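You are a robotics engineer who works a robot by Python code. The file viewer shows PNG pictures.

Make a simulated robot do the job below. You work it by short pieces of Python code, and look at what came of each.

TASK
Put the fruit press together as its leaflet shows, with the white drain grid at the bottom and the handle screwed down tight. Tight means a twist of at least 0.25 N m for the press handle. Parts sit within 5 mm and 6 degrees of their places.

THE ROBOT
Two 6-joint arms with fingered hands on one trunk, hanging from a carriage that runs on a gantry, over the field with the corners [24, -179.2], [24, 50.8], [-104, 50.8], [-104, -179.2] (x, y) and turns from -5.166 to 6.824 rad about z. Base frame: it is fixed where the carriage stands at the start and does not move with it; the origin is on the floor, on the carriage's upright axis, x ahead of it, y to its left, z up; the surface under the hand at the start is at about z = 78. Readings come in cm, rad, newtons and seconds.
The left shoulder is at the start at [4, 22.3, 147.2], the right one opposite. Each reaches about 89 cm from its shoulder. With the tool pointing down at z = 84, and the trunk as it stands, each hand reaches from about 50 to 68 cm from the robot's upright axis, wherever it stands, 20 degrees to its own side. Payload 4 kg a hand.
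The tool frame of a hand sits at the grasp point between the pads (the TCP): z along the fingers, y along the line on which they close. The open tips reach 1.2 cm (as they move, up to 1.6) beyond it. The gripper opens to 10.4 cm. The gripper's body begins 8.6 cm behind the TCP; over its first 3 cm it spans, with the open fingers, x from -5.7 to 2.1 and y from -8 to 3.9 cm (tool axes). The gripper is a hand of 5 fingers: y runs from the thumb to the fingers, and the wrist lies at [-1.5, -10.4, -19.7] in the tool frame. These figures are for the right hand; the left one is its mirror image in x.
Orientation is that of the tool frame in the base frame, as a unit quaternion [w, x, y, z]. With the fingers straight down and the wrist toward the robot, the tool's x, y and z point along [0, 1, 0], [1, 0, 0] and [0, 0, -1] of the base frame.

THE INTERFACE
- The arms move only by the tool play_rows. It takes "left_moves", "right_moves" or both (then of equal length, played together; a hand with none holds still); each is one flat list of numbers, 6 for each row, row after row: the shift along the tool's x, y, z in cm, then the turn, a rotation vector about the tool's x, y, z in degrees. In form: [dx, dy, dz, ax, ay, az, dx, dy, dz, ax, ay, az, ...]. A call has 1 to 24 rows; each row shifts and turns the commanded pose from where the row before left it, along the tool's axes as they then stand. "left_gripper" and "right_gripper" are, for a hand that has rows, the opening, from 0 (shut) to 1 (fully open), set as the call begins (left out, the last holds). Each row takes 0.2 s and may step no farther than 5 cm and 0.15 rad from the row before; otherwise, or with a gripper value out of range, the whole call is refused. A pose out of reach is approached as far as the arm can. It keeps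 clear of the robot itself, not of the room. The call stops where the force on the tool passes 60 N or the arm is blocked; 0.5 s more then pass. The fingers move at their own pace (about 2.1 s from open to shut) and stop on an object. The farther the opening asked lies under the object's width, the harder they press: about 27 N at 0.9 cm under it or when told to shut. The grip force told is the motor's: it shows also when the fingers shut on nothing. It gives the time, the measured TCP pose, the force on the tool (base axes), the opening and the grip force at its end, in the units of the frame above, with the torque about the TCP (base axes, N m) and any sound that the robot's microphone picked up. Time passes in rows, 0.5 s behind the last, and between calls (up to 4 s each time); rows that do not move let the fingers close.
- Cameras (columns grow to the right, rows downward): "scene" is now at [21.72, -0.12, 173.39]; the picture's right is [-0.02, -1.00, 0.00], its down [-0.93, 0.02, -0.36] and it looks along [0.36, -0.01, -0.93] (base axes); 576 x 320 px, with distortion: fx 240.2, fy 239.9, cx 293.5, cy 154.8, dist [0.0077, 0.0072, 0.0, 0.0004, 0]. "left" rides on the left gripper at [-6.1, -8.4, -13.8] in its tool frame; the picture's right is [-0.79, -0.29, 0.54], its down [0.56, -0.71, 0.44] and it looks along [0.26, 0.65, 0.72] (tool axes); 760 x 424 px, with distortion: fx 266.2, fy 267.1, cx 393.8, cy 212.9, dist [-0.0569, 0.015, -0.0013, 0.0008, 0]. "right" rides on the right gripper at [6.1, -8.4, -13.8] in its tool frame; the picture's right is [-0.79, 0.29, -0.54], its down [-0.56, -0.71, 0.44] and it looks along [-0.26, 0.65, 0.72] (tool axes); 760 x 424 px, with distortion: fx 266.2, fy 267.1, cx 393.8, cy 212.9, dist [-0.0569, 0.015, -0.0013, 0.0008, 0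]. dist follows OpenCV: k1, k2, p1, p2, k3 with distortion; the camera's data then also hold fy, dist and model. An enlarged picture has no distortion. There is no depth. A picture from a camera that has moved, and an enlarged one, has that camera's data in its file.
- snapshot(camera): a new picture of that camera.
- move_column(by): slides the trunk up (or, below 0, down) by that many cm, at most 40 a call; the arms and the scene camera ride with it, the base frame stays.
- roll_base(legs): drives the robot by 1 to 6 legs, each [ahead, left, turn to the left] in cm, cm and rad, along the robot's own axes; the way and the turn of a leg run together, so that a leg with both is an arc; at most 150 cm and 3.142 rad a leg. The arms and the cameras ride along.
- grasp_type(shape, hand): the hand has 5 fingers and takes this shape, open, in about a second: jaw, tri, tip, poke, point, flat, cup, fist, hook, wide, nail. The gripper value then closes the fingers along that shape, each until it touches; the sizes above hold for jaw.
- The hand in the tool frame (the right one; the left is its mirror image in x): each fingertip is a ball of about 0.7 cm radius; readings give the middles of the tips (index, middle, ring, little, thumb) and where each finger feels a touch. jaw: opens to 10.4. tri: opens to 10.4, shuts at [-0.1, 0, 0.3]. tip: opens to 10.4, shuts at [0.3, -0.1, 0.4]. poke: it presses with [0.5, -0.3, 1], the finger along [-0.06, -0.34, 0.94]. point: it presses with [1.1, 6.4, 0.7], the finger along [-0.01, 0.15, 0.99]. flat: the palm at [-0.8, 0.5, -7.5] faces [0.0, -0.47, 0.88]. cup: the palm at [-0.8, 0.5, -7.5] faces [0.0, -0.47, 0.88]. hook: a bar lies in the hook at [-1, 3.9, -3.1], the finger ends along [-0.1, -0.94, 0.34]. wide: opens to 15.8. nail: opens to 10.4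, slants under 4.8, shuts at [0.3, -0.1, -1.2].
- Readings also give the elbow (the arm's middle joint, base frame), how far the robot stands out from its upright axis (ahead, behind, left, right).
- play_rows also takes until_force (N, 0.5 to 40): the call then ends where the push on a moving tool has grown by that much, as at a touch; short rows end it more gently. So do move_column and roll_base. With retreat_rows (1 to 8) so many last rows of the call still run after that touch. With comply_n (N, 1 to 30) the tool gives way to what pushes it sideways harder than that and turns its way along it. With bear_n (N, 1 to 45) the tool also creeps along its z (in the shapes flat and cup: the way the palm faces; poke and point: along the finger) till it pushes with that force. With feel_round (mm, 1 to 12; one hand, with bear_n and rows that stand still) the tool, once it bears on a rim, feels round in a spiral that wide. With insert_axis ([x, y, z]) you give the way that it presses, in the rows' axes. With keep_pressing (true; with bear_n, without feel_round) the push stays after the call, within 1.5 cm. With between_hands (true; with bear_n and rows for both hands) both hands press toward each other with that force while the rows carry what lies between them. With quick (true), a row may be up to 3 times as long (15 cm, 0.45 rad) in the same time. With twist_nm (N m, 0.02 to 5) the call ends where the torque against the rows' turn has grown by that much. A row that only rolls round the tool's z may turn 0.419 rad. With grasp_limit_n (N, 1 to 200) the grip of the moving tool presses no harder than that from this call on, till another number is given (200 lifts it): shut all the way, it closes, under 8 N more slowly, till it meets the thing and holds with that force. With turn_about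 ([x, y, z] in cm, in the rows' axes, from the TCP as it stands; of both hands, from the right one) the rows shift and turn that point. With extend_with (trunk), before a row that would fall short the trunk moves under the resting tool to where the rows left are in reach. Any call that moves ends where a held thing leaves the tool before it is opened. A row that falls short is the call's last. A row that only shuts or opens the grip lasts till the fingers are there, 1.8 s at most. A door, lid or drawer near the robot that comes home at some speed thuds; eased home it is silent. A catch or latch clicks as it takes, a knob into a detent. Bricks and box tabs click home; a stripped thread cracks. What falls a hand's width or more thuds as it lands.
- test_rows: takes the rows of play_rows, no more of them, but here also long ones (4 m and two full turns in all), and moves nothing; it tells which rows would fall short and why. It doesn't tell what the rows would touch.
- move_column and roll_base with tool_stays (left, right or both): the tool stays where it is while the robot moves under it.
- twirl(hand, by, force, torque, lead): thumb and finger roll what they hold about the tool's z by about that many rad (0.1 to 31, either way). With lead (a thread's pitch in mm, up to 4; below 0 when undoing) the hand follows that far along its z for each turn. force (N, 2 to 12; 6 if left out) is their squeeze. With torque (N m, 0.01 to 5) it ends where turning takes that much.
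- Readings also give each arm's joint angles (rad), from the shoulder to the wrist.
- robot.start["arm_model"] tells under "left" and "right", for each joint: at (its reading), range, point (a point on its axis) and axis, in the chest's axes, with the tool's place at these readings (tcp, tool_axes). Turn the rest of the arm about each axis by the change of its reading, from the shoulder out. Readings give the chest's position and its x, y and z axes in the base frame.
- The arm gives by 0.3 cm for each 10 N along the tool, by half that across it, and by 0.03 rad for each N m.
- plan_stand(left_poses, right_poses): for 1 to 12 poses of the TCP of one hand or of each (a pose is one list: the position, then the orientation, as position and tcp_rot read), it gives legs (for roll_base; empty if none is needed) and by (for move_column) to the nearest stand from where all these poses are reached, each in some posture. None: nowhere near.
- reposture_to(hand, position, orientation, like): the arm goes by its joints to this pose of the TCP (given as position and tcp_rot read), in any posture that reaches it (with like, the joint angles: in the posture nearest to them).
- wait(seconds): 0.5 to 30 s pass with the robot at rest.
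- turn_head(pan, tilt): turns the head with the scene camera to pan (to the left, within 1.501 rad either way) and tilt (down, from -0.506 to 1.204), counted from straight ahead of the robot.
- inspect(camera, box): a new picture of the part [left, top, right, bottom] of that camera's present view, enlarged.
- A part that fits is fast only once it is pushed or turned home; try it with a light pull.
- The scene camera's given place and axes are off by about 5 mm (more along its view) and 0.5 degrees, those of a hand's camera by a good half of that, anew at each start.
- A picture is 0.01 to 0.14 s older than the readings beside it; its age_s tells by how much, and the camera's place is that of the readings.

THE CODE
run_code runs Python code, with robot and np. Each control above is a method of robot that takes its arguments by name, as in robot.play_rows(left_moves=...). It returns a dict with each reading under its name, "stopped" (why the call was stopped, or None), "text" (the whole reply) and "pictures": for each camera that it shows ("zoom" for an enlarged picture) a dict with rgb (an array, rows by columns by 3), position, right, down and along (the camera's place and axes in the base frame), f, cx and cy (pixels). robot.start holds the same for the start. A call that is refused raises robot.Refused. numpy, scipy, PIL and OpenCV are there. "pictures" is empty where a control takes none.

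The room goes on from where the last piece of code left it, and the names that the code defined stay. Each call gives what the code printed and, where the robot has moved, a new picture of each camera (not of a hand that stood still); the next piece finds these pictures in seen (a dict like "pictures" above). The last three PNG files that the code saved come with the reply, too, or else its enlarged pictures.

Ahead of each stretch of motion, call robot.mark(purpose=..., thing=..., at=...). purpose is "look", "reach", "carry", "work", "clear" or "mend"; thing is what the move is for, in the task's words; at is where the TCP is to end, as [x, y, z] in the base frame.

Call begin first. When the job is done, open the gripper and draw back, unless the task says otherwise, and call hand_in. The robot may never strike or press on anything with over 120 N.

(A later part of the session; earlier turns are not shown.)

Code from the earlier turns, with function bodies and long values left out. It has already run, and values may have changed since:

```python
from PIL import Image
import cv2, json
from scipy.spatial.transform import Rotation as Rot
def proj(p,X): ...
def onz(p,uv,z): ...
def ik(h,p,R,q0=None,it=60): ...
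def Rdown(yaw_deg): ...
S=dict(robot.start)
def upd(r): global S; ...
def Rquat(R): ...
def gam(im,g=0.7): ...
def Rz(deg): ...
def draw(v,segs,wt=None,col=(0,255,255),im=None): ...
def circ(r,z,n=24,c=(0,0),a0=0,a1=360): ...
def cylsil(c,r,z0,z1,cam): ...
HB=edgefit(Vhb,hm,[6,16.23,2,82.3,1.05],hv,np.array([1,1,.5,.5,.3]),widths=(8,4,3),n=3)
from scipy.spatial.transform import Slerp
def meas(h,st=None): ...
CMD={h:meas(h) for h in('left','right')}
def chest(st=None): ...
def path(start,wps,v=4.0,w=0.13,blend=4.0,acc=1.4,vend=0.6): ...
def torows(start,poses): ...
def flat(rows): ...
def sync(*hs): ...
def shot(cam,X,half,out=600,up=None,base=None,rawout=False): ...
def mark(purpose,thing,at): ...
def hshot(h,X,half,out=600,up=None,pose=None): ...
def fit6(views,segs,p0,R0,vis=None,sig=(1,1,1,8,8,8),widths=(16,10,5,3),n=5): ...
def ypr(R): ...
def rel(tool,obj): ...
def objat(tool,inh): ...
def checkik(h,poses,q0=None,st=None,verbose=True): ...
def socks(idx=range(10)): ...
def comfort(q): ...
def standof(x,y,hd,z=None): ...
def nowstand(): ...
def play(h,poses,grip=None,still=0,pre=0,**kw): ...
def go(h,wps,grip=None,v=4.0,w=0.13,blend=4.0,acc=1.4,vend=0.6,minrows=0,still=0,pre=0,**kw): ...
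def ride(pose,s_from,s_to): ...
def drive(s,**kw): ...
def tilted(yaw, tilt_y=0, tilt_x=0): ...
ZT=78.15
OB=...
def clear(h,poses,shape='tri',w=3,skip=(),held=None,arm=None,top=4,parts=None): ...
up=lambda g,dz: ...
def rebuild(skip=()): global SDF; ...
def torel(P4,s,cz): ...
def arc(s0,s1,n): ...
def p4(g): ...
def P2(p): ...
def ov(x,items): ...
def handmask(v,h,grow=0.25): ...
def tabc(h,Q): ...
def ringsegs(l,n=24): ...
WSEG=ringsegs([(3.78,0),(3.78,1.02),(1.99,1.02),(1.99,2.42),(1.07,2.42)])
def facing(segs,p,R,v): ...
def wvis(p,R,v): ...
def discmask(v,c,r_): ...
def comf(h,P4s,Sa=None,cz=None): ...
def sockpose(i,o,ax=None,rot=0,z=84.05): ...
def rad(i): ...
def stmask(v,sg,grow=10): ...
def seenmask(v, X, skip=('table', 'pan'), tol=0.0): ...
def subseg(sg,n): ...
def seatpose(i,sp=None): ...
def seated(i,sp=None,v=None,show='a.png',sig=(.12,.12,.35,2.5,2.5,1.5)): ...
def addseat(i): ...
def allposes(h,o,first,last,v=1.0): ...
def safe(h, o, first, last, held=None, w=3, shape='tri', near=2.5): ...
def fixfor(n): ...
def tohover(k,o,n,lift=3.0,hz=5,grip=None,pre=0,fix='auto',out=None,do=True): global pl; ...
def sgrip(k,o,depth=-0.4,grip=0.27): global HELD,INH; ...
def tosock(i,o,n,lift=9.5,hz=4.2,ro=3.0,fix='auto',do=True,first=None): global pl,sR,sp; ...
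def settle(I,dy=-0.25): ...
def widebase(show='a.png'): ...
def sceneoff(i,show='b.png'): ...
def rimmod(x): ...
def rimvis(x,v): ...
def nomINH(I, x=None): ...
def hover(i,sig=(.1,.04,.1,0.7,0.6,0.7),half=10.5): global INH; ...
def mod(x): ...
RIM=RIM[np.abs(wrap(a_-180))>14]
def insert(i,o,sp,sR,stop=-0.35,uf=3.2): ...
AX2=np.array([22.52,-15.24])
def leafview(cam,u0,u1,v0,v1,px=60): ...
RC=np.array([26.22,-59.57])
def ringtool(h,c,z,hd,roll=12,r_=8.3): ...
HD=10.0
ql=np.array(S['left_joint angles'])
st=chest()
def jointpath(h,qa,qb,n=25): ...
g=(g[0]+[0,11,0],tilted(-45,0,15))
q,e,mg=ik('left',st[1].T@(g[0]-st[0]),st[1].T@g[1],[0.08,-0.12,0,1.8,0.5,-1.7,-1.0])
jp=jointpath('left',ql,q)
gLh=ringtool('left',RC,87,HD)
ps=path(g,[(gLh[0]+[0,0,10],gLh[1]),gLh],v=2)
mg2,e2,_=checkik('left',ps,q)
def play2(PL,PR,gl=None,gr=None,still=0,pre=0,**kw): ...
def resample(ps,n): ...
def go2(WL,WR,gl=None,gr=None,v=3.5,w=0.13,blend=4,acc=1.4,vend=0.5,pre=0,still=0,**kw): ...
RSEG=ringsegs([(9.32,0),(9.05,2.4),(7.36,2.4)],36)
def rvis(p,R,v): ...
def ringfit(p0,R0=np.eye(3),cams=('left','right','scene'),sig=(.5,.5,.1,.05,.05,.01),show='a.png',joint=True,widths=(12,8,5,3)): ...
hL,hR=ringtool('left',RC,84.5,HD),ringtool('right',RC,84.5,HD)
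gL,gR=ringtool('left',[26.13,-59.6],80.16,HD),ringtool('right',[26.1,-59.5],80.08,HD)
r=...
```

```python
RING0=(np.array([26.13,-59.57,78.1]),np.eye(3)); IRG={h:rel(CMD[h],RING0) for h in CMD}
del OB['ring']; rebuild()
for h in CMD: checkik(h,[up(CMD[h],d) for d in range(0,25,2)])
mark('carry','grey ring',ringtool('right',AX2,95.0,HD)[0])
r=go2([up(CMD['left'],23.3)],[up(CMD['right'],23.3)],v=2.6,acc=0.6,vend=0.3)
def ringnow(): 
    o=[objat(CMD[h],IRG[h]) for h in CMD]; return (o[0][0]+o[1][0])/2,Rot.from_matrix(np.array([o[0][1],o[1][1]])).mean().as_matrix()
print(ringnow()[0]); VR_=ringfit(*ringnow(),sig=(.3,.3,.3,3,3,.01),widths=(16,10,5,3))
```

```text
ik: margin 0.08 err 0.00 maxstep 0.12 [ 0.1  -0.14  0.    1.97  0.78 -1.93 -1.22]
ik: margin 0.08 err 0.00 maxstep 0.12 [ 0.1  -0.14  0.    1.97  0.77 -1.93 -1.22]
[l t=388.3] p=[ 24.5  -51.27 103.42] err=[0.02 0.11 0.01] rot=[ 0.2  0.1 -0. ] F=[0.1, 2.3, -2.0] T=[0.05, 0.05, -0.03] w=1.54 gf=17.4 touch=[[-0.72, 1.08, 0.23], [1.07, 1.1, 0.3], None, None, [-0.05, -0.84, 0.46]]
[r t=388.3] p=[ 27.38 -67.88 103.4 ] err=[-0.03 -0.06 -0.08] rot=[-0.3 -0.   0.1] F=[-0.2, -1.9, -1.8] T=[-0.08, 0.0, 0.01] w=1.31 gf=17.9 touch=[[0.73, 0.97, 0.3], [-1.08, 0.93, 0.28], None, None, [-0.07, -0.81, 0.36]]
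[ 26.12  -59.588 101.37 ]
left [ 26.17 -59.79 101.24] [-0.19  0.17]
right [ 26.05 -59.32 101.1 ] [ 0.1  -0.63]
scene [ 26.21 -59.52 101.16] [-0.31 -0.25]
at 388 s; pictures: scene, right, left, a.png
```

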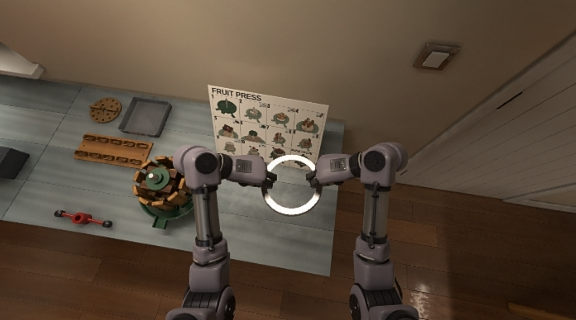

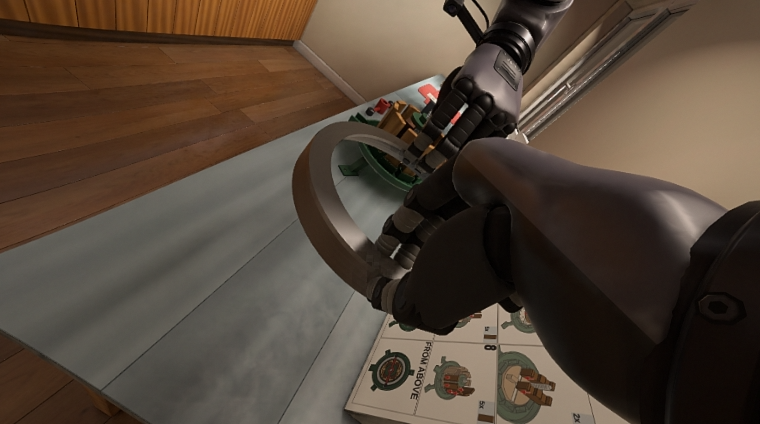

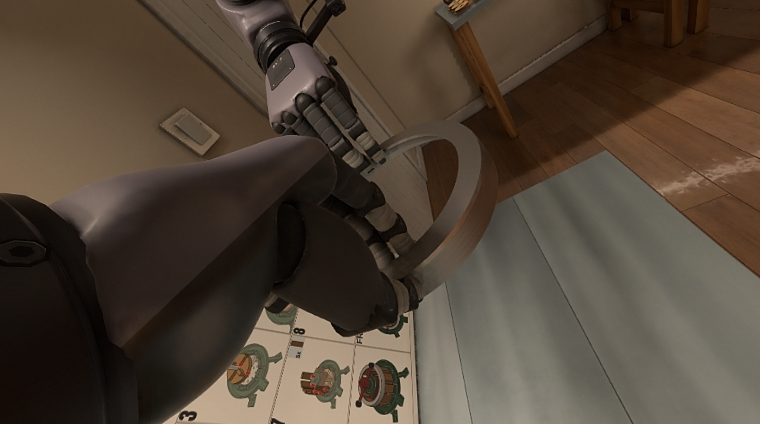

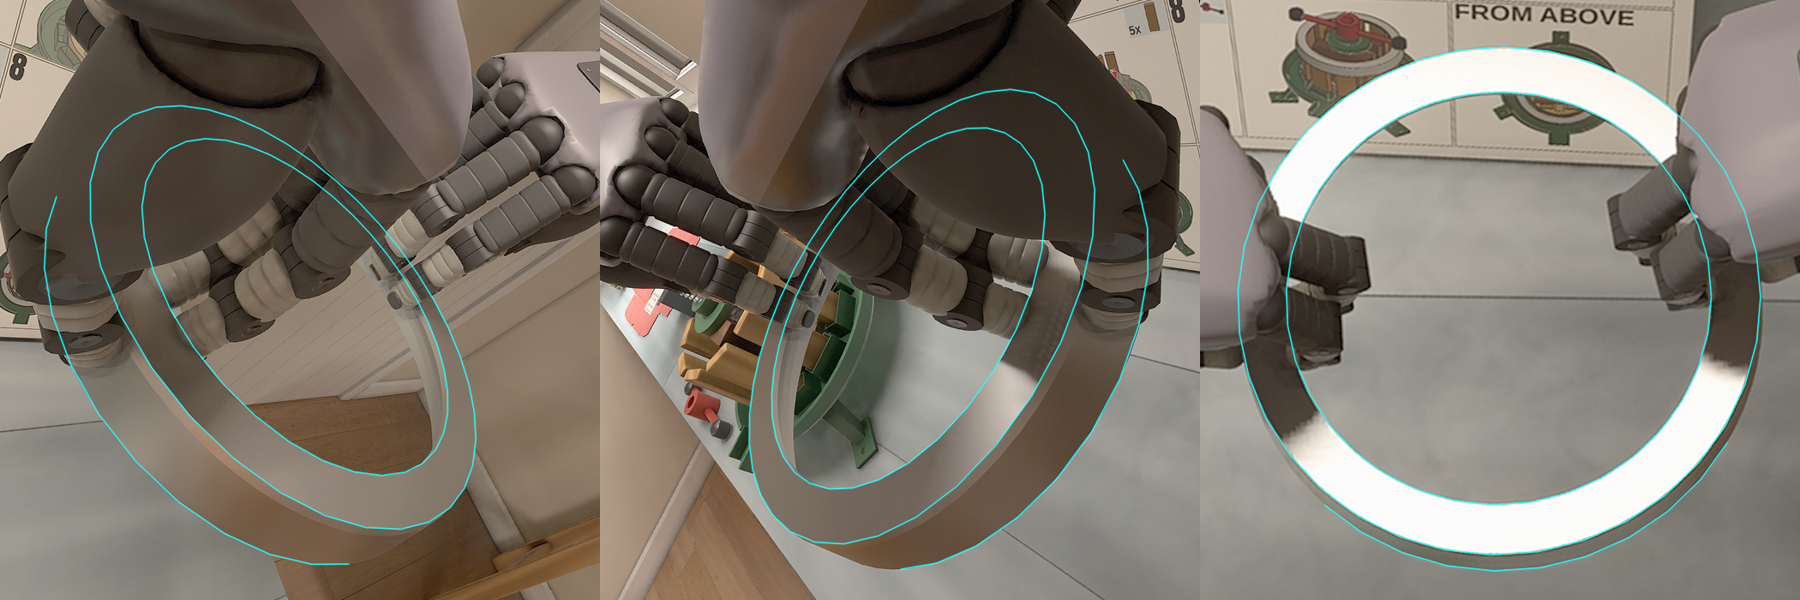

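```python
rc=np.array([26.15,-59.55]); s0=nowstand(); s1=np.r_[s0[:2]+np.array([22.53,-15.18])-rc,s0[2]]
mark('carry','grey ring',ringtool('right',AX2,95.0,HD)[0])
r=drive(s1)
if not r['stopped']:
    o=ringnow(); d=np.r_[np.array([22.53,-15.18])-o[0][:2],96.3-o[0][2]]; print(o[0],d)
    r=go2([(CMD['left'][0]+d,CMD['left'][1])],[(CMD['right'][0]+d,CMD['right'][1])],v=1.2,acc=0.6,vend=0.3,until_force=6)
    print(ringnow()[0]); VR_=ringfit(*ringnow(),sig=(.3,.3,.3,3,3,.01),widths=(12,8,5,3))
```

```text
stand [-16.64 -23.04  10.21] wanted [-16.78 -22.35  10.11] None {'left': array([ 20.88,  -7.67, 103.38]), 'right': array([ 23.79, -24.19, 103.41])} ['left_touch: [[-0.8, 1.09, 0.32], [1.01, 1.13, 0.35], -, -, [-0.15, -0.82, 0.42]]', 'right_touch: [[0.69, 0.87, 0.34], [-1.06, 0.91, 0.27], -, -, [-0.04, -0.87, 0.39]]']
[ 22.518 -15.905 101.339] [ 0.012  0.725 -5.039]
[l t=393.8] p=[20.82 -6.97 98.28] err=[-0.07 -0.02 -0.06] rot=[-0.   0.  -0.1] F=[0.6, 0.2, -2.8] T=[0.08, -0.01, -0.04] w=1.45 gf=17.8 touch=[[-0.83, 1.08, 0.31], [1.07, 1.08, 0.36], None, None, [-0.06, -0.84, 0.41]]
[r t=393.8] p=[ 23.82 -23.54  98.41] err=[ 0.02 -0.07  0.04] rot=[-0.   0.1  0.2] F=[0.3, 0.3, -1.8] T=[-0.08, -0.01, 0.03] w=1.31 gf=17.9 touch=[[0.64, 0.95, 0.22], [-1.04, 0.88, 0.27], None, None, [-0.13, -1.0, 0.32]]
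[ 22.505 -15.207  96.294]
left [ 22.54 -15.36  96.18] [0.59 0.46]
right [ 22.38 -15.05  96.02] [ 0.91 -0.01]
scene [ 22.51 -15.28  96.08] [0.93 0.48]
at 394 s; pictures: scene, right, left, a.png
```

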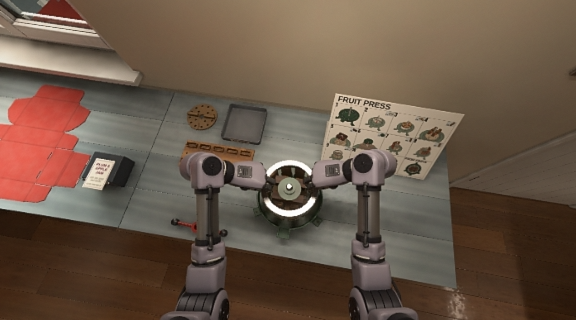

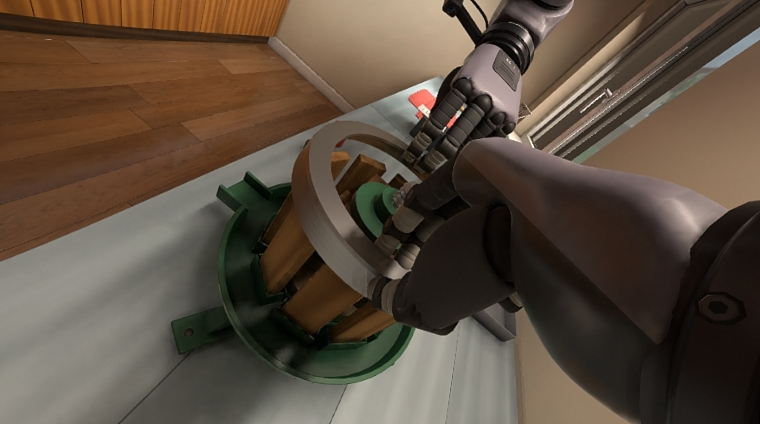

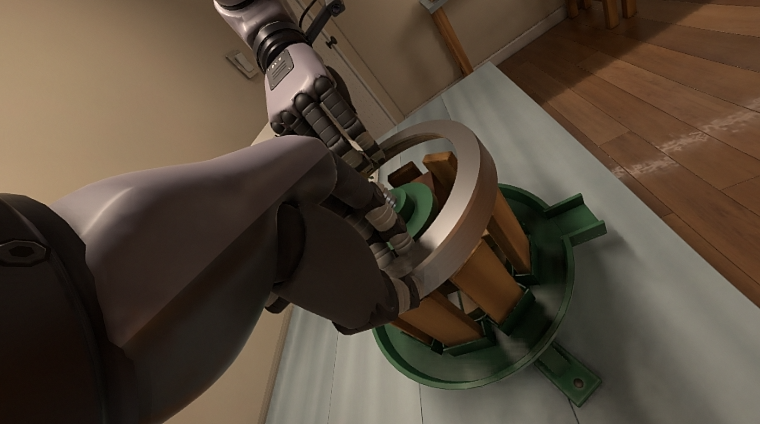

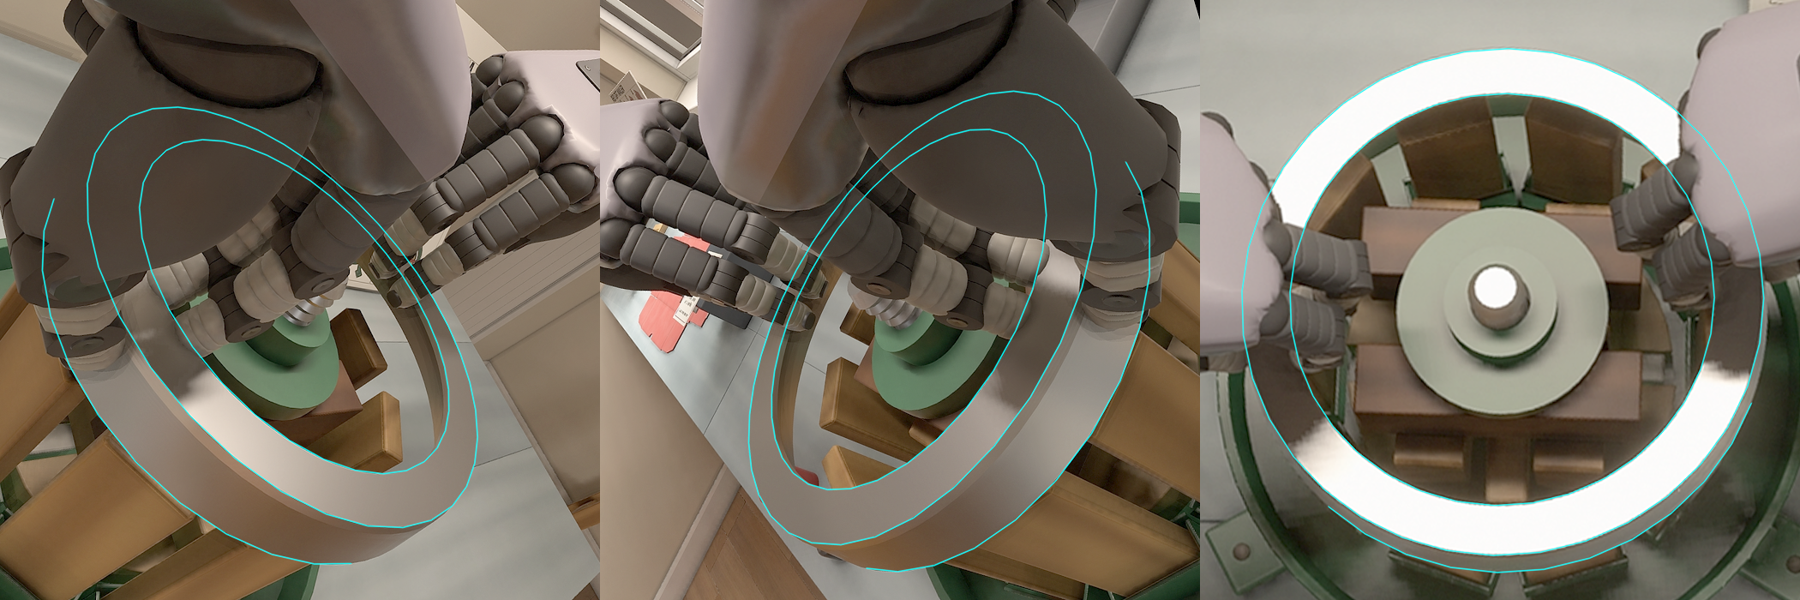

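```python
vs=shot('scene',np.r_[AX2,97],5,700)
TOPC=circ(0.68,0,16,np.zeros(2)); rp_,_=fit6([vs],TOPC,np.r_[AX2,99.7],np.eye(3),sig=(.3,.3,.01,.01,.01,.01),widths=(14,8,5,3)); print('scene rod top',rp_)
wp,wR=fit6([vs],WSEG,np.r_[AX2,94.8],np.eye(3),lambda p,R,v:wvis(p,R,v)*np.r_[np.ones(96),np.zeros(24)],sig=(.3,.3,.01,.01,.01,.01),widths=(14,8,5,3)); print('scene washer',wp)
ims=[]
for h in('left','right'):
    v=hshot(h,np.r_[AX2,87],14,900); v['mask']&=handmask(v,'left')&handmask(v,'right')&discmask(v,np.r_[AX2,96.1],9.5)
    SK_=np.vstack([subseg(socks(),2),RIM]); SK_=SK_[seenmask(v,SK_.mean(1)+np.r_[AX2,0.05])]
    sp,sR=fit6([v],SK_,np.r_[AX2,0],np.eye(3),sig=(1,1,.1,.001,.001,.3),widths=(12,8,5,3)); print(h,'base',sp.round(2))
    ims.append(gam(draw(v,SK_@sR.T+sp,col=(255,255,0)),.6))
Image.fromarray(np.hstack(ims)).resize((1400,700)).save('a.png')
```

```text
scene rod top [ 22.533 -15.171  99.701]
scene washer [ 22.578 -15.183  94.807]
left base [ 22.64 -15.18   0.13]
right base [ 22.47 -14.92   0.02]
at 394 s; pictures: a.png
```

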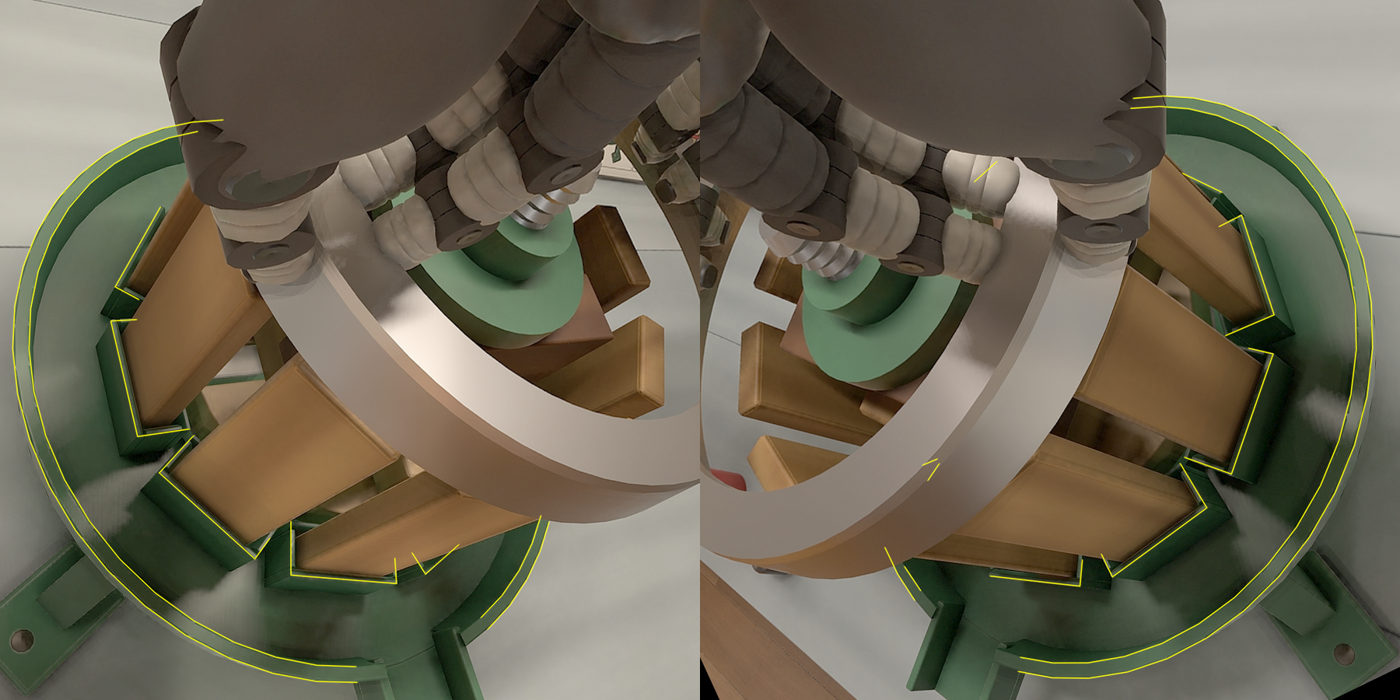

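```python
d1=np.array([0.08,0.13,-0.6]); d2=np.array([0.08,0.13,-3.45]); sh=lambda g,d:(g[0]+d,g[1])
mark('carry','grey ring',CMD['right'][0]+[0.08,0.13,-3.1])
r=go2([sh(CMD['left'],d1),sh(CMD['left'],d2)],[sh(CMD['right'],d1),sh(CMD['right'],d2)],v=0.45,blend=0.6,vend=0.3,until_force=3.5)
print(ringnow()[0]); VR_=ringfit(*ringnow(),sig=(.3,.3,.3,3,3,.01),widths=(12,8,5,3))
```

```text
[l t=396.2] p=[20.91 -7.01 95.15] err=[-0.03 -0.18  0.29] rot=[ 0.  -0.1 -0. ] F=[0.3, 0.0, -1.9] T=[0.05, 0.01, -0.01] w=1.56 gf=18.0 touch=[[-0.81, 1.07, 0.42], [1.05, 1.14, 0.27], None, None, [0.0, -0.86, 0.32]]
[r t=396.2] p=[ 23.76 -23.35  95.39] err=[-0.13  0.02  0.45] rot=[ 0.  -0.1  0.1] F=[-0.3, -0.3, -1.6] T=[-0.07, -0.02, 0.01] w=1.34 gf=17.1 touch=[[0.64, 0.91, 0.28], [-1.11, 0.98, 0.29], None, None, [0.04, -0.92, 0.35]]
STOP stopped in row 8 (left hand): the force on the tool changed by as much as was asked; the commanded pose now lies on the row's line, as far along as the tool got
[ 22.5   -15.158  93.214]
left [ 22.53 -15.43  93.01] [-0.11  0.12]
right [ 22.42 -14.91  93.07] [ 0.13 -0.34]
scene [ 22.55 -15.13  93.07] [0.37 0.17]
at 396 s; pictures: scene, right, left, a.png
```

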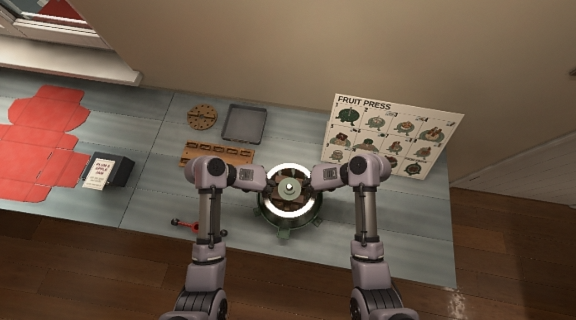

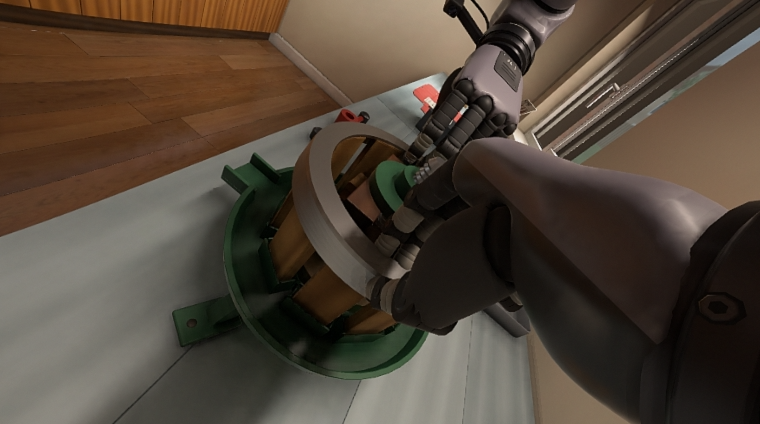

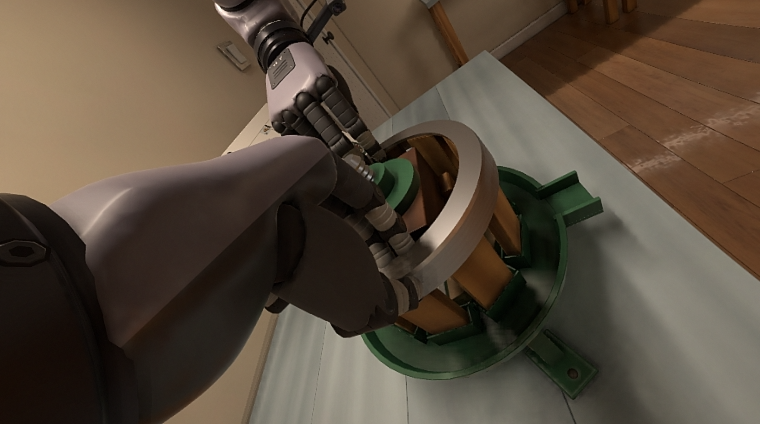

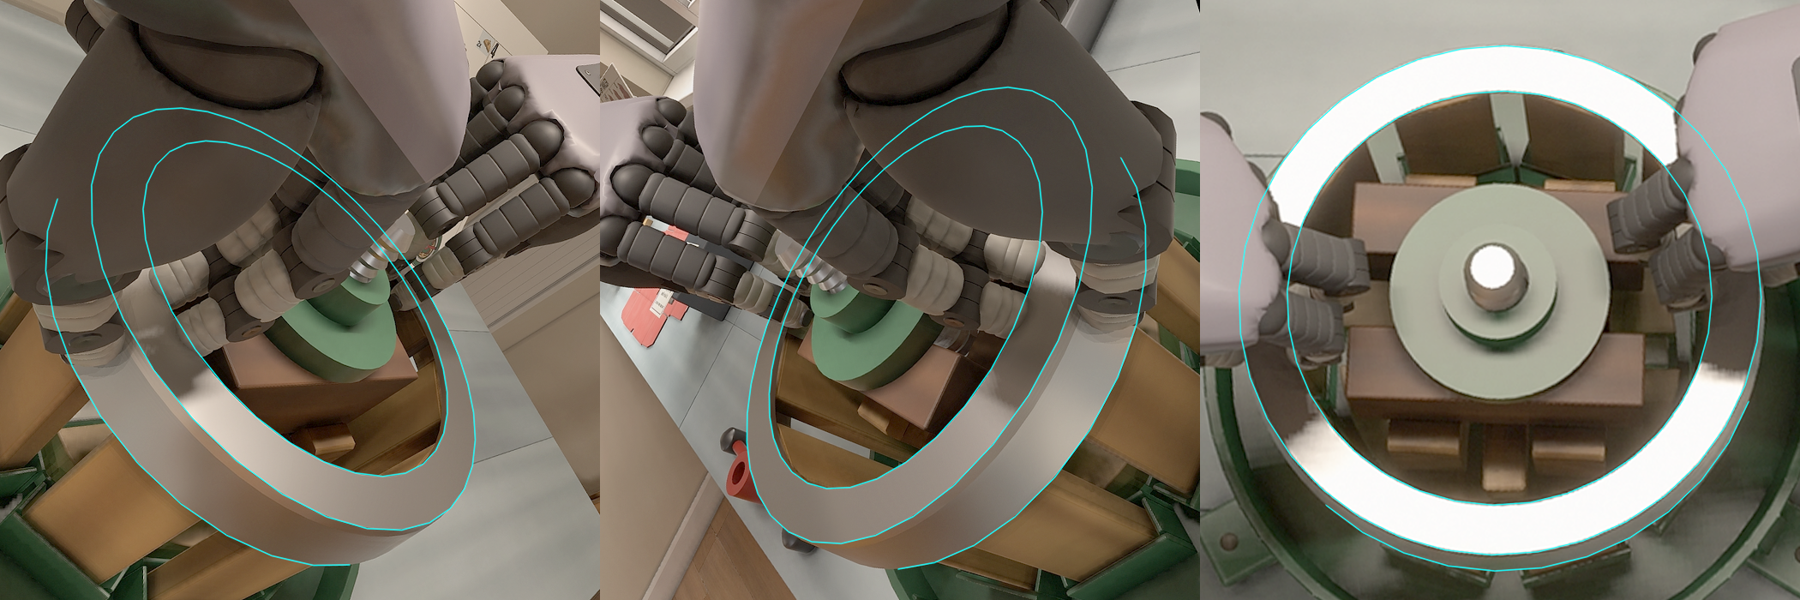

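```python
def sdring(X):
    r_=np.linalg.norm(X[...,:2]-AX2,axis=-1); q=np.stack([np.abs(r_-8.35)-1.0,np.abs(X[...,2]-94.25)-1.25],-1); return np.linalg.norm(np.maximum(q,0),axis=-1)+np.minimum(q.max(-1),0)
AX2=np.array([22.54,-15.17]); OB['ring']=sdring; rebuild()
print(HB)
gH=(np.array([6.38,16.25,81.5]),Rdown(-2.7)); print('pick',torel(p4(gH),nowstand(),147.3),comf('left',[p4(gH)],nowstand()[None]),comf('left',[p4(up(gH,10))],nowstand()[None]),comf('left',[p4(up(gH,23))],nowstand()[None]))
for x in (34,38,42,46,50):
    row=[]
    for y in (24,28,32,36,40,44):
        ys=np.arange(-180,181,5); c=tabc('left',np.c_[np.full(len(ys),x),np.full(len(ys),y),np.full(len(ys),-44.5),ys])>0.5
        row.append('%d:%s'%(y,(ys[c].min(),ys[c].max(),int(c.sum()*5)) if c.any() else None))
    print(x,*[r.replace('np.int64','') for r in row])
TIP_L=np.array([-1.1,6.3,0.0])
def crankposes(c,rho,z,R,a0,a1,n): return [(np.r_[c[:2]+rho*np.array([np.cos(a),np.sin(a)]),z]-R@TIP_L,R) for a in np.radians(np.linspace(a0,a1,n))]
for roll in(-10,-20,-28):
  for x,y in((40,32),(44,28),(44,36),(48,32)):
    best=[]
    for yaw in(-60,-40,-20,0,20):
        R=tilted(yaw,0,roll); q=np.array([0,0.2,0,1.8,0,-1.4,0.8]); m=9
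        for p,_ in crankposes(np.array([x,y]),5.2,100.5-147.3,R,0,-360,13):
            q,e,mg=ik('left',p,R,q); m=min(m,comfort(q) if e<.1 else -3)
        best.append(round(float(m),1))
    print(roll,x,y,best)
```

```text
[ 6.381 16.246  2.002 82.351  1.001]
pick [ 29.607  34.553 -65.8   -12.901] [1.715] [1.854] [-0.449]
34 24:((-95), (5), 105) 28:((-105), (35), 145) 32:((-105), (100), 210) 36:((-110), (95), 200) 40:((-115), (95), 150) 44:((-115), (95), 115)
38 24:((-90), (10), 105) 28:((-100), (40), 145) 32:((-100), (100), 205) 36:((-105), (100), 210) 40:((-105), (95), 205) 44:((-105), (95), 160)
42 24:((-90), (15), 110) 28:((-95), (55), 155) 32:((-95), (100), 200) 36:((-100), (100), 205) 40:((-100), (100), 205) 44:((-100), (100), 205)
46 24:((-90), (20), 115) 28:((-90), (105), 200) 32:((-95), (105), 205) 36:((-95), (105), 205) 40:((-95), (105), 205) 44:((-95), (105), 205)
50 24:((-90), (30), 125) 28:((-90), (105), 200) 32:((-90), (105), 200) 36:((-95), (105), 205) 40:((-95), (110), 210) 44:((-95), (115), 215)
-10 40 32 [0.7, 0.4, 0.8, 0.8, 0.8]
-10 44 28 [1.5, 1.6, 1.2, 1.0, 0.2]
-10 44 36 [1.0, 0.6, 0.8, 1.3, 1.3]
-10 48 32 [1.7, 1.7, 1.8, 1.6, 1.0]
-20 40 32 [0.9, 1.1, 1.0, 0.9, 0.9]
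-20 44 28 [0.5, 0.8, 1.0, 1.0, 0.5]
-20 44 36 [1.1, 1.3, 1.3, 1.4, 1.2]
-20 48 32 [0.8, 1.1, 1.2, 1.2, 1.2]
-28 40 32 [0.0, 0.2, 0.3, 0.3, 0.3]
-28 44 28 [-0.0, 0.1, 0.2, 0.3, 0.3]
-28 44 36 [0.3, 0.5, 0.5, 0.5, 0.4]
-28 48 32 [0.2, 0.4, 0.4, 0.4, 0.4]
at 396 s; pictures: none, as the robot has not moved
```

```python
cl,cr=CMD['left'],CMD['right']; gH=(np.array([6.38,16.25,81.5]),Rdown(-2.7))
WL=[(cl[0]+[0,0.15,3.2],cl[1]),(np.array([17.5,-1.5,99.]),tilted(-65,0,9)),(np.array([8.5,13,92.5]),Rdown(-10)),up(gH,7)]
a=path(cl,WL,v=3.5,w=.14,blend=4,acc=1.6); b=path(cr,[(cr[0]+[0,-0.2,4.2],cr[1])],v=1.2,acc=1.0); b=b+[b[-1]]*(len(a)-len(b)); print(len(a))
checkik('left',a); checkik('right',b)
print(clear('left',a[1:],'tri',2.5,arm=(chest(),np.array(S['left_joint angles']))),clear('right',b,'tri',2.5,skip=('ring',)))
mark('clear','grey ring',up(gH,7)[0])
r=play2(a,b,gl=0.245,gr=0.245,pre=3)
HSG=ringsegs([(2.0,0),(2.0,4.1),(1.0,4.1)])
def hvis(p,R,v): return np.r_[facing(HSG,p,R,v)[:24],np.ones(48)]
v=hshot('left',[6.38,16.25,80.5],12,1000); v['mask']&=handmask(v,'left')
hp_,hR_=fit6([v],HSG,np.array([6.38,16.25,ZT]),np.eye(3),hvis,sig=(.5,.5,.15,.02,.02,.01),widths=(14,8,5,3)); print(hp_)
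Image.fromarray(ov(v,[(HSG,hvis,(hp_,hR_))])).save('a.png')
ringfit(np.r_[AX2,93.0],cams=('scene','right'),sig=(.3,.3,.3,2,2,.01),show='b.png')
```

```text
13
ik: margin 0.25 err 0.00 maxstep 0.15 [-0.56  0.38  0.    1.92  0.42 -0.7  -0.14]
ik: margin 0.18 err 0.00 maxstep 0.04 [ 0.08 -0.15  0.    1.85  0.73 -1.83 -1.33]
[('ring', (2.32, 'index', 0)), ('s90', (2.67, 'middle', 0)), ('s126', (2.7, 'index', 0)), ('blkN', (3.74, 'index', 0))] [('s270', (0.73, 'thumb', 0)), ('s306', (1.12, 'middle', 0)), ('blkF', (1.21, 'middle', 0)), ('blkN', (1.82, 'index', 0))]
[l t=400.8] p=[ 6.46 16.47 88.61] err=[0.08 0.22 0.11] rot=[ 0.1  0.1 -0.1] F=[0.1, 0.4, -0.2] T=[0.0, -0.02, 0.0] w=2.57 gf=0.2 touch=None
[r t=400.8] p=[ 23.83 -23.58  99.31] err=[ 0.07 -0.03 -0.28] rot=[ 0.1  0.  -0.1] F=[0.7, -0.2, 0.0] T=[0.04, -0.05, -0.01] w=2.6 gf=0.1 touch=None
[ 6.318 16.151 78.222]
scene [ 22.56 -15.14  93.04] [0.47 0.09]
right [ 22.46 -15.08  93.05] [ 0.04 -0.13]
at 401 s; pictures: scene, right, left, a.png, b.png
```

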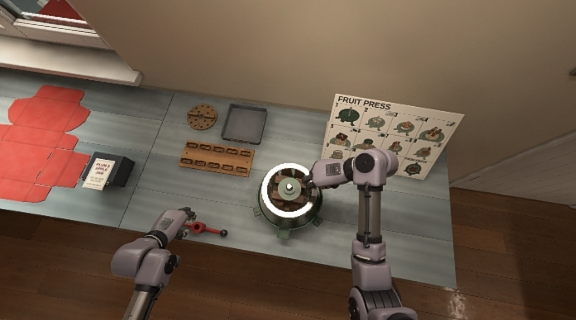

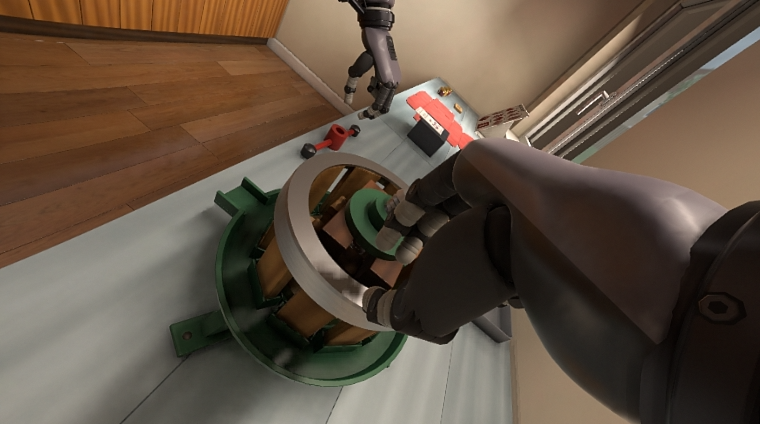

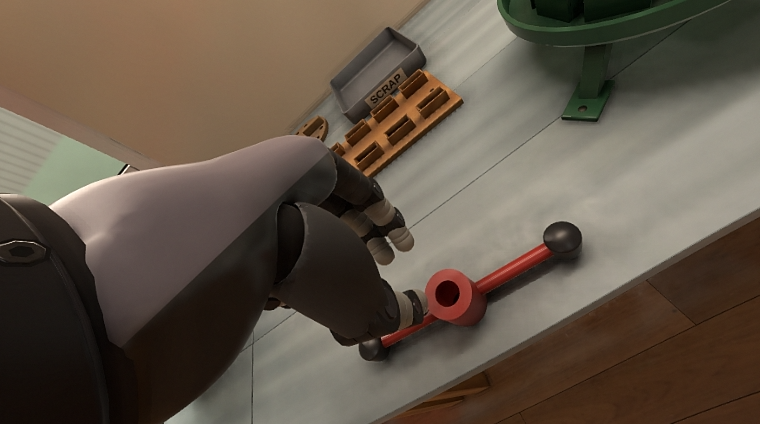

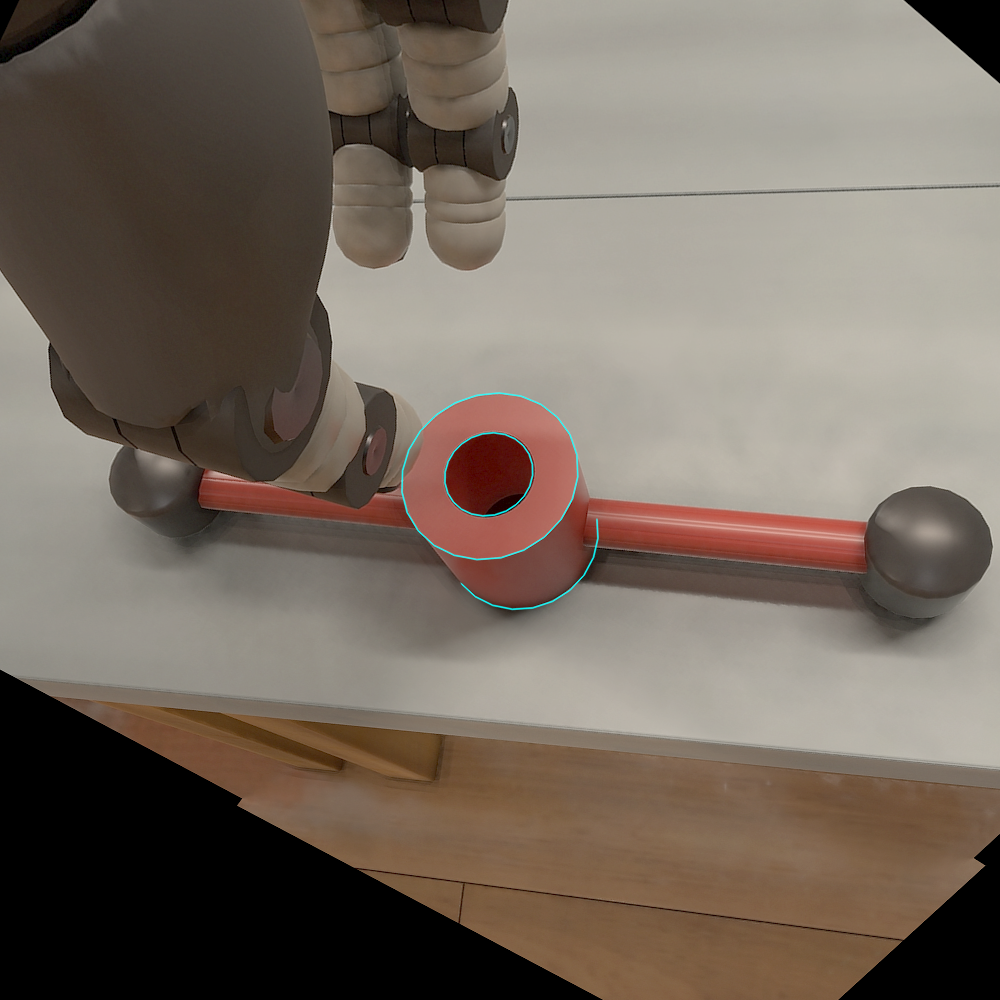

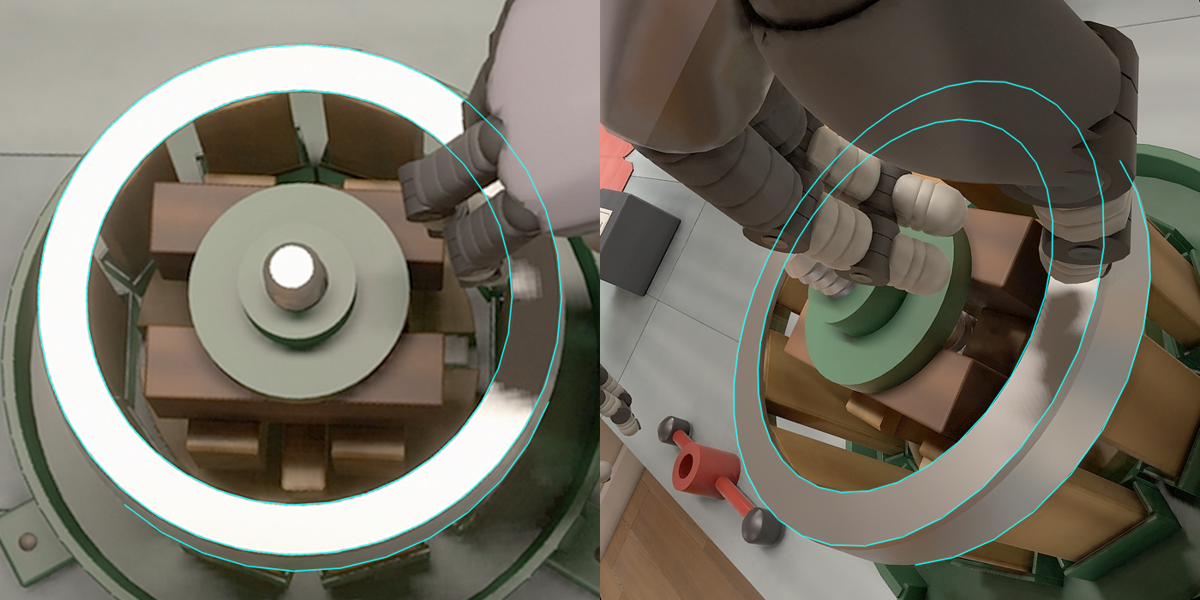

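```python
kL=onz(v,np.array([157.,490.]),80.25) if False else None
Rh=Rdown(-2.7); gH=(np.array([6.33,16.17,81.55])-0.1*Rh[:,0],Rh)
mark('reach','press handle',gH[0])
r=go('left',[up(gH,3.2),gH],grip=0.53,v=1.8,blend=2,vend=0.35)
r=play('left',[],grip=0.0,still=1,grasp_limit_n=200)
v=hshot('left',[6.33,16.17,80.5],6,700); v['mask']&=handmask(v,'left')
hp_,hR_=fit6([v],HSG,np.array([6.33,16.17,78.2]),np.eye(3),hvis,sig=(.3,.3,.15,1,1,.01),widths=(14,8,5,3)); print(hp_,ypr(hR_))
Image.fromarray(ov(v,[(HSG,hvis,(hp_,hR_))])).save('a.png')
IH=rel(CMD['left'],(hp_,Rz(87.3))); print(IH)
```

```text
[l t=402.3] p=[ 6.33 16.04 81.58] err=[ 0.   -0.03  0.03] rot=[ 0.08  0.08 -0.05] yaw=-2.8 F=[0.2, -0.8, 0.2] T=[0.03, -0.01, 0.03] w=5.36 gf=0.1 
[l t=403.8] p=[ 6.31 16.01 81.58] err=[-0.02 -0.05  0.02] rot=[ 0.04  0.04 -0.03] yaw=-2.8 F=[-0.2, -0.5, 0.0] T=[-0.02, -0.03, 0.04] w=3.2 gf=26.7 touch [[-0.52, 1.84, 0.4], [0.91, 1.89, 0.42], None, None, [0.11, -1.91, 0.3]]
[ 6.435 16.3   78.134] [-0.   -0.4  -0.61]
(array([0.269, 0.107, 3.439]), array([[ 1.   , -0.001,  0.001],
       [-0.001, -1.   , -0.001],
       [ 0.001,  0.001, -1.   ]]))
at 404 s; pictures: scene, left, a.png
```

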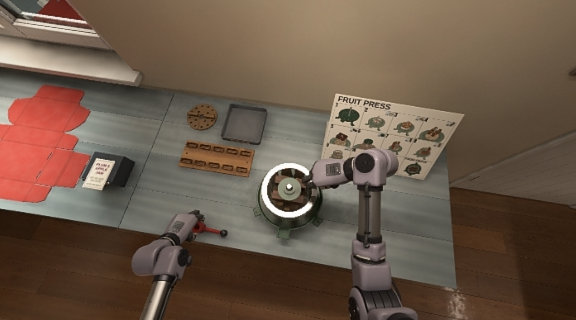

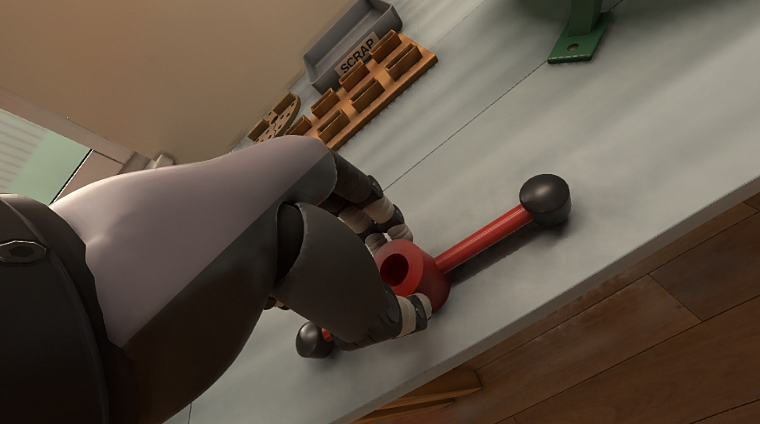

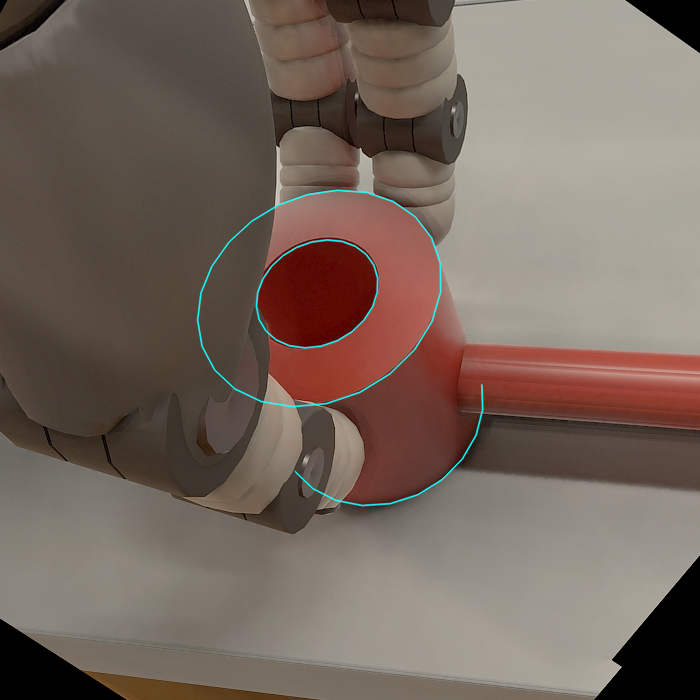

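```python
del OB['handle']; rebuild()
def handlesph(I):
    P_=[[0,0,2.05,2.3]]+[[x,0,2.05,.75] for x in np.r_[-8.:-2,3:9.]]+[[s*9.5,0,z,1.4] for s in(-1,1) for z in(1.4,2.7)]; P_=np.array(P_,float)
    return np.c_[P_[:,:3]@I[1].T+I[0],P_[:,3]]
HELD=handlesph(IH); c0=CMD['left']; s0=nowstand()
E=(np.r_[s0[:2]+Rz(s0[2])[:2,:2]@[45,35],104.5],Rdown(s0[2]+88))
wps=[(c0[0]+[0.5,0,4.5],c0[1]),((c0[0]+E[0])/2+[0,0,1],Rdown(45)),E]
ps=path(c0,wps,v=2,w=.07,blend=5); mg,e,q=checkik('left',ps); print(clear('left',ps[2:],'tri',3.2,held=HELD,arm=(chest(),np.array(S['left_joint angles']))))
hubE=objat(E,IH)[0]; s1=np.r_[s0[:2]+AX2-hubE[:2],s0[2]]; print(hubE,s1)
print(min([clear('left',[ride(E,s0,s)],'tri',3.2,held=HELD,arm=(standof(*s),q),top=1)[0] for s in arc(s0,s1,30)],key=lambda kv:kv[1][0]))
print(min([clear('right',[ride(CMD['right'],s0,s)],'tri',2.6,arm=(standof(*s),np.array(S['right_joint angles'])),top=1)[0] for s in arc(s0,s1,30)],key=lambda kv:kv[1][0]))
ps=[(np.r_[AX2,102.5],Rdown(y)) for y in range(98,-86,-6)]; checkik('left',ps,q,standof(*s1)); print(clear('left',ps,'tri',3.2,arm=(standof(*s1),q)))
if e<.1:
    mark('carry','press handle',np.r_[AX2,102.6])
    r=go('left',wps,v=3.0,w=.13,acc=1.0,blend=5)
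    if not r['stopped']:
        s0=nowstand(); hubE=objat(CMD['left'],IH)[0]; r=drive(np.r_[s0[:2]+AX2-hubE[:2],s0[2]])
```

```text
ik: margin 0.22 err 0.00 maxstep 0.11 [ 0.2  -0.08  0.    1.67 -0.74 -1.79  1.35]
[('table', (4.72, 'HELD', 0)), ('pan', (11.75, 'HELD', 5)), ('rack', (13.01, 'HELD', 12)), ('ring', (14.57, 'HELD', 7))]
[ 21.168  19.474 101.061] [-15.268 -57.654  10.201]
('rod', (1.06, 'HELD', 0))
('ring', (2.63, 'thumb', 0))
ik: margin 0.18 err 0.00 maxstep 0.11 [ 0.28  0.52  0.    1.59  1.2  -1.82 -1.41]
[('rod', (1.99, 'thumb', 20)), ('washer', (4.24, 'index', 30)), ('blkF', (6.65, 'index', 4)), ('blkN', (6.65, 'middle', 0))]
[l t=407.9] p=[ 21.3   19.44 104.55] err=[-0.15  0.03  0.05] rot=[-0.47  0.08  0.4 ] yaw=98.6 F=[-0.3, -0.1, -5.1] T=[0.0, 0.0, 0.03] w=2.86 gf=26.9 touch [[-0.6, 1.83, 0.39], [0.86, 1.88, 0.43], None, None, [0.12, -1.84, 0.28]]
stand [-15.19 -58.46  10.2 ] wanted [-15.28 -57.66  10.21] None {'left': array([ 22.89, -16.01, 104.46]), 'right': array([ 25.25, -58.99,  99.4 ])} ['left_touch: [[-0.6, 1.84, 0.46], [0.88, 1.88, 0.35], -, -, [0.08, -1.84, 0.29]]']
at 410 s; pictures: scene, right, left
```

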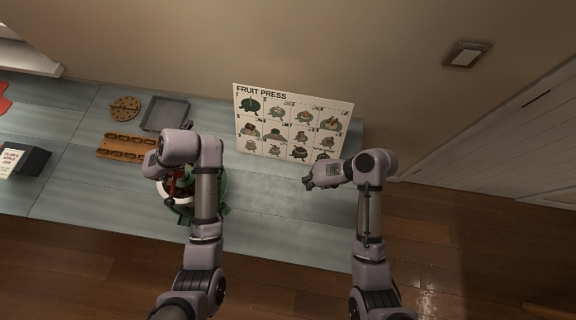

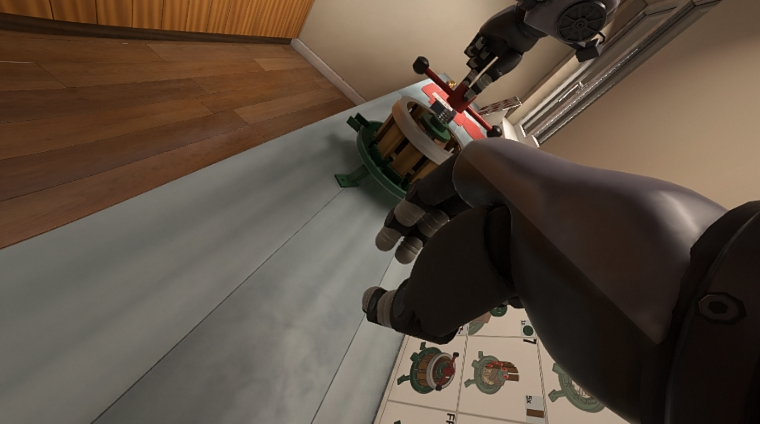

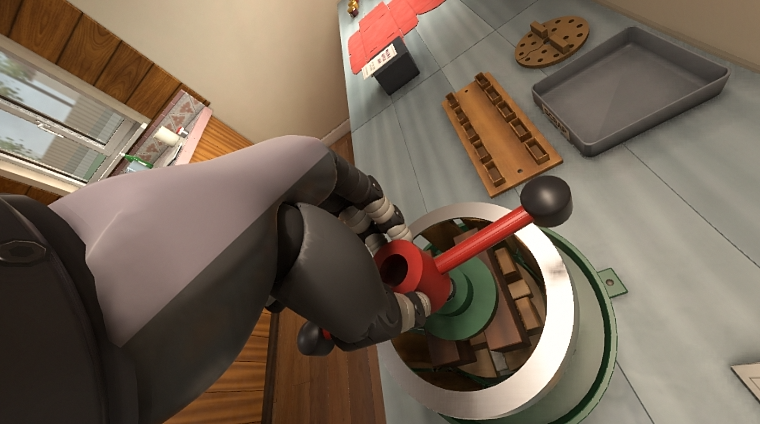

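```python
def hubsegs(p,R,v):
    c=R.T@(v['position']-p); sil=cylsil(np.zeros(2),2.0,0.1,4.0,c); sg=np.vstack([HSG,sil]); return sg,np.r_[hvis(p,R,v),np.ones(2)*1.5]
def sideview(half=6,z=100.5,out=900):
    v=hshot('right',np.r_[AX2,z],half,out,up=[0,0,1.]); return v
o=objat(CMD['left'],IH)
vl=hshot('left',np.r_[AX2,100],8.5,1000); vl['mask']&=handmask(vl,'left')
sg,w_=hubsegs(*o,vl); hp_,hR_=fit6([vl],sg,o[0],o[1],lambda p,R,v:w_,sig=(.3,.3,.15,1.5,1.5,.01),widths=(14,8,5,3)); print('hub',o[0],hp_,ypr(hR_))
vb=dict(vl); m=np.ones(vl['rgb'].shape[:2],np.uint8); cv2.fillConvexPoly(m,cv2.convexHull(proj(vl,(sg@hR_.T+hp_).reshape(-1,3)).astype(np.int32)),0); vb['mask']=vl['mask']&(cv2.erode(m,np.ones((15,15),np.uint8))>0)
wp,wR=fit6([vb],WSEG,np.r_[AX2,94.8],np.eye(3),wvis,sig=(.5,.5,.1,.01,.01,.01),widths=(16,10,5,3)); print('washer',wp)
rp_,rR=fit6([vb],RSEG,np.r_[AX2,93.05],np.eye(3),rvis,sig=(.5,.5,.15,.5,.5,.01),widths=(16,10,5,3)); print('ring',rp_,ypr(rR))
Image.fromarray(gam(draw(vl,(sg@hR_.T+hp_)[w_>0],im=draw(vl,np.vstack([(WSEG+wp)[wvis(wp,wR,vl)>0],(RSEG@rR.T+rp_)[36:]]),col=(255,255,0))),.6)).save('a.png')
vs=sideview(12,100,1100); Image.fromarray(gam(draw(vs,np.vstack([TOPC+np.r_[AX2,99.7],(hubsegs(hp_,hR_,vs)[0]@hR_.T+hp_)[-2:]])),.6)[200:800]).save('b.png')
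```

```text
hub [ 22.61  -15.949 101.021] [ 22.598 -15.955 100.987] [-171.62    0.12    0.31]
washer [ 22.788 -15.428  95.176]
ring [ 22.772 -15.398  93.308] [-0.    0.14  0.34]
at 410 s; pictures: a.png, b.png
```

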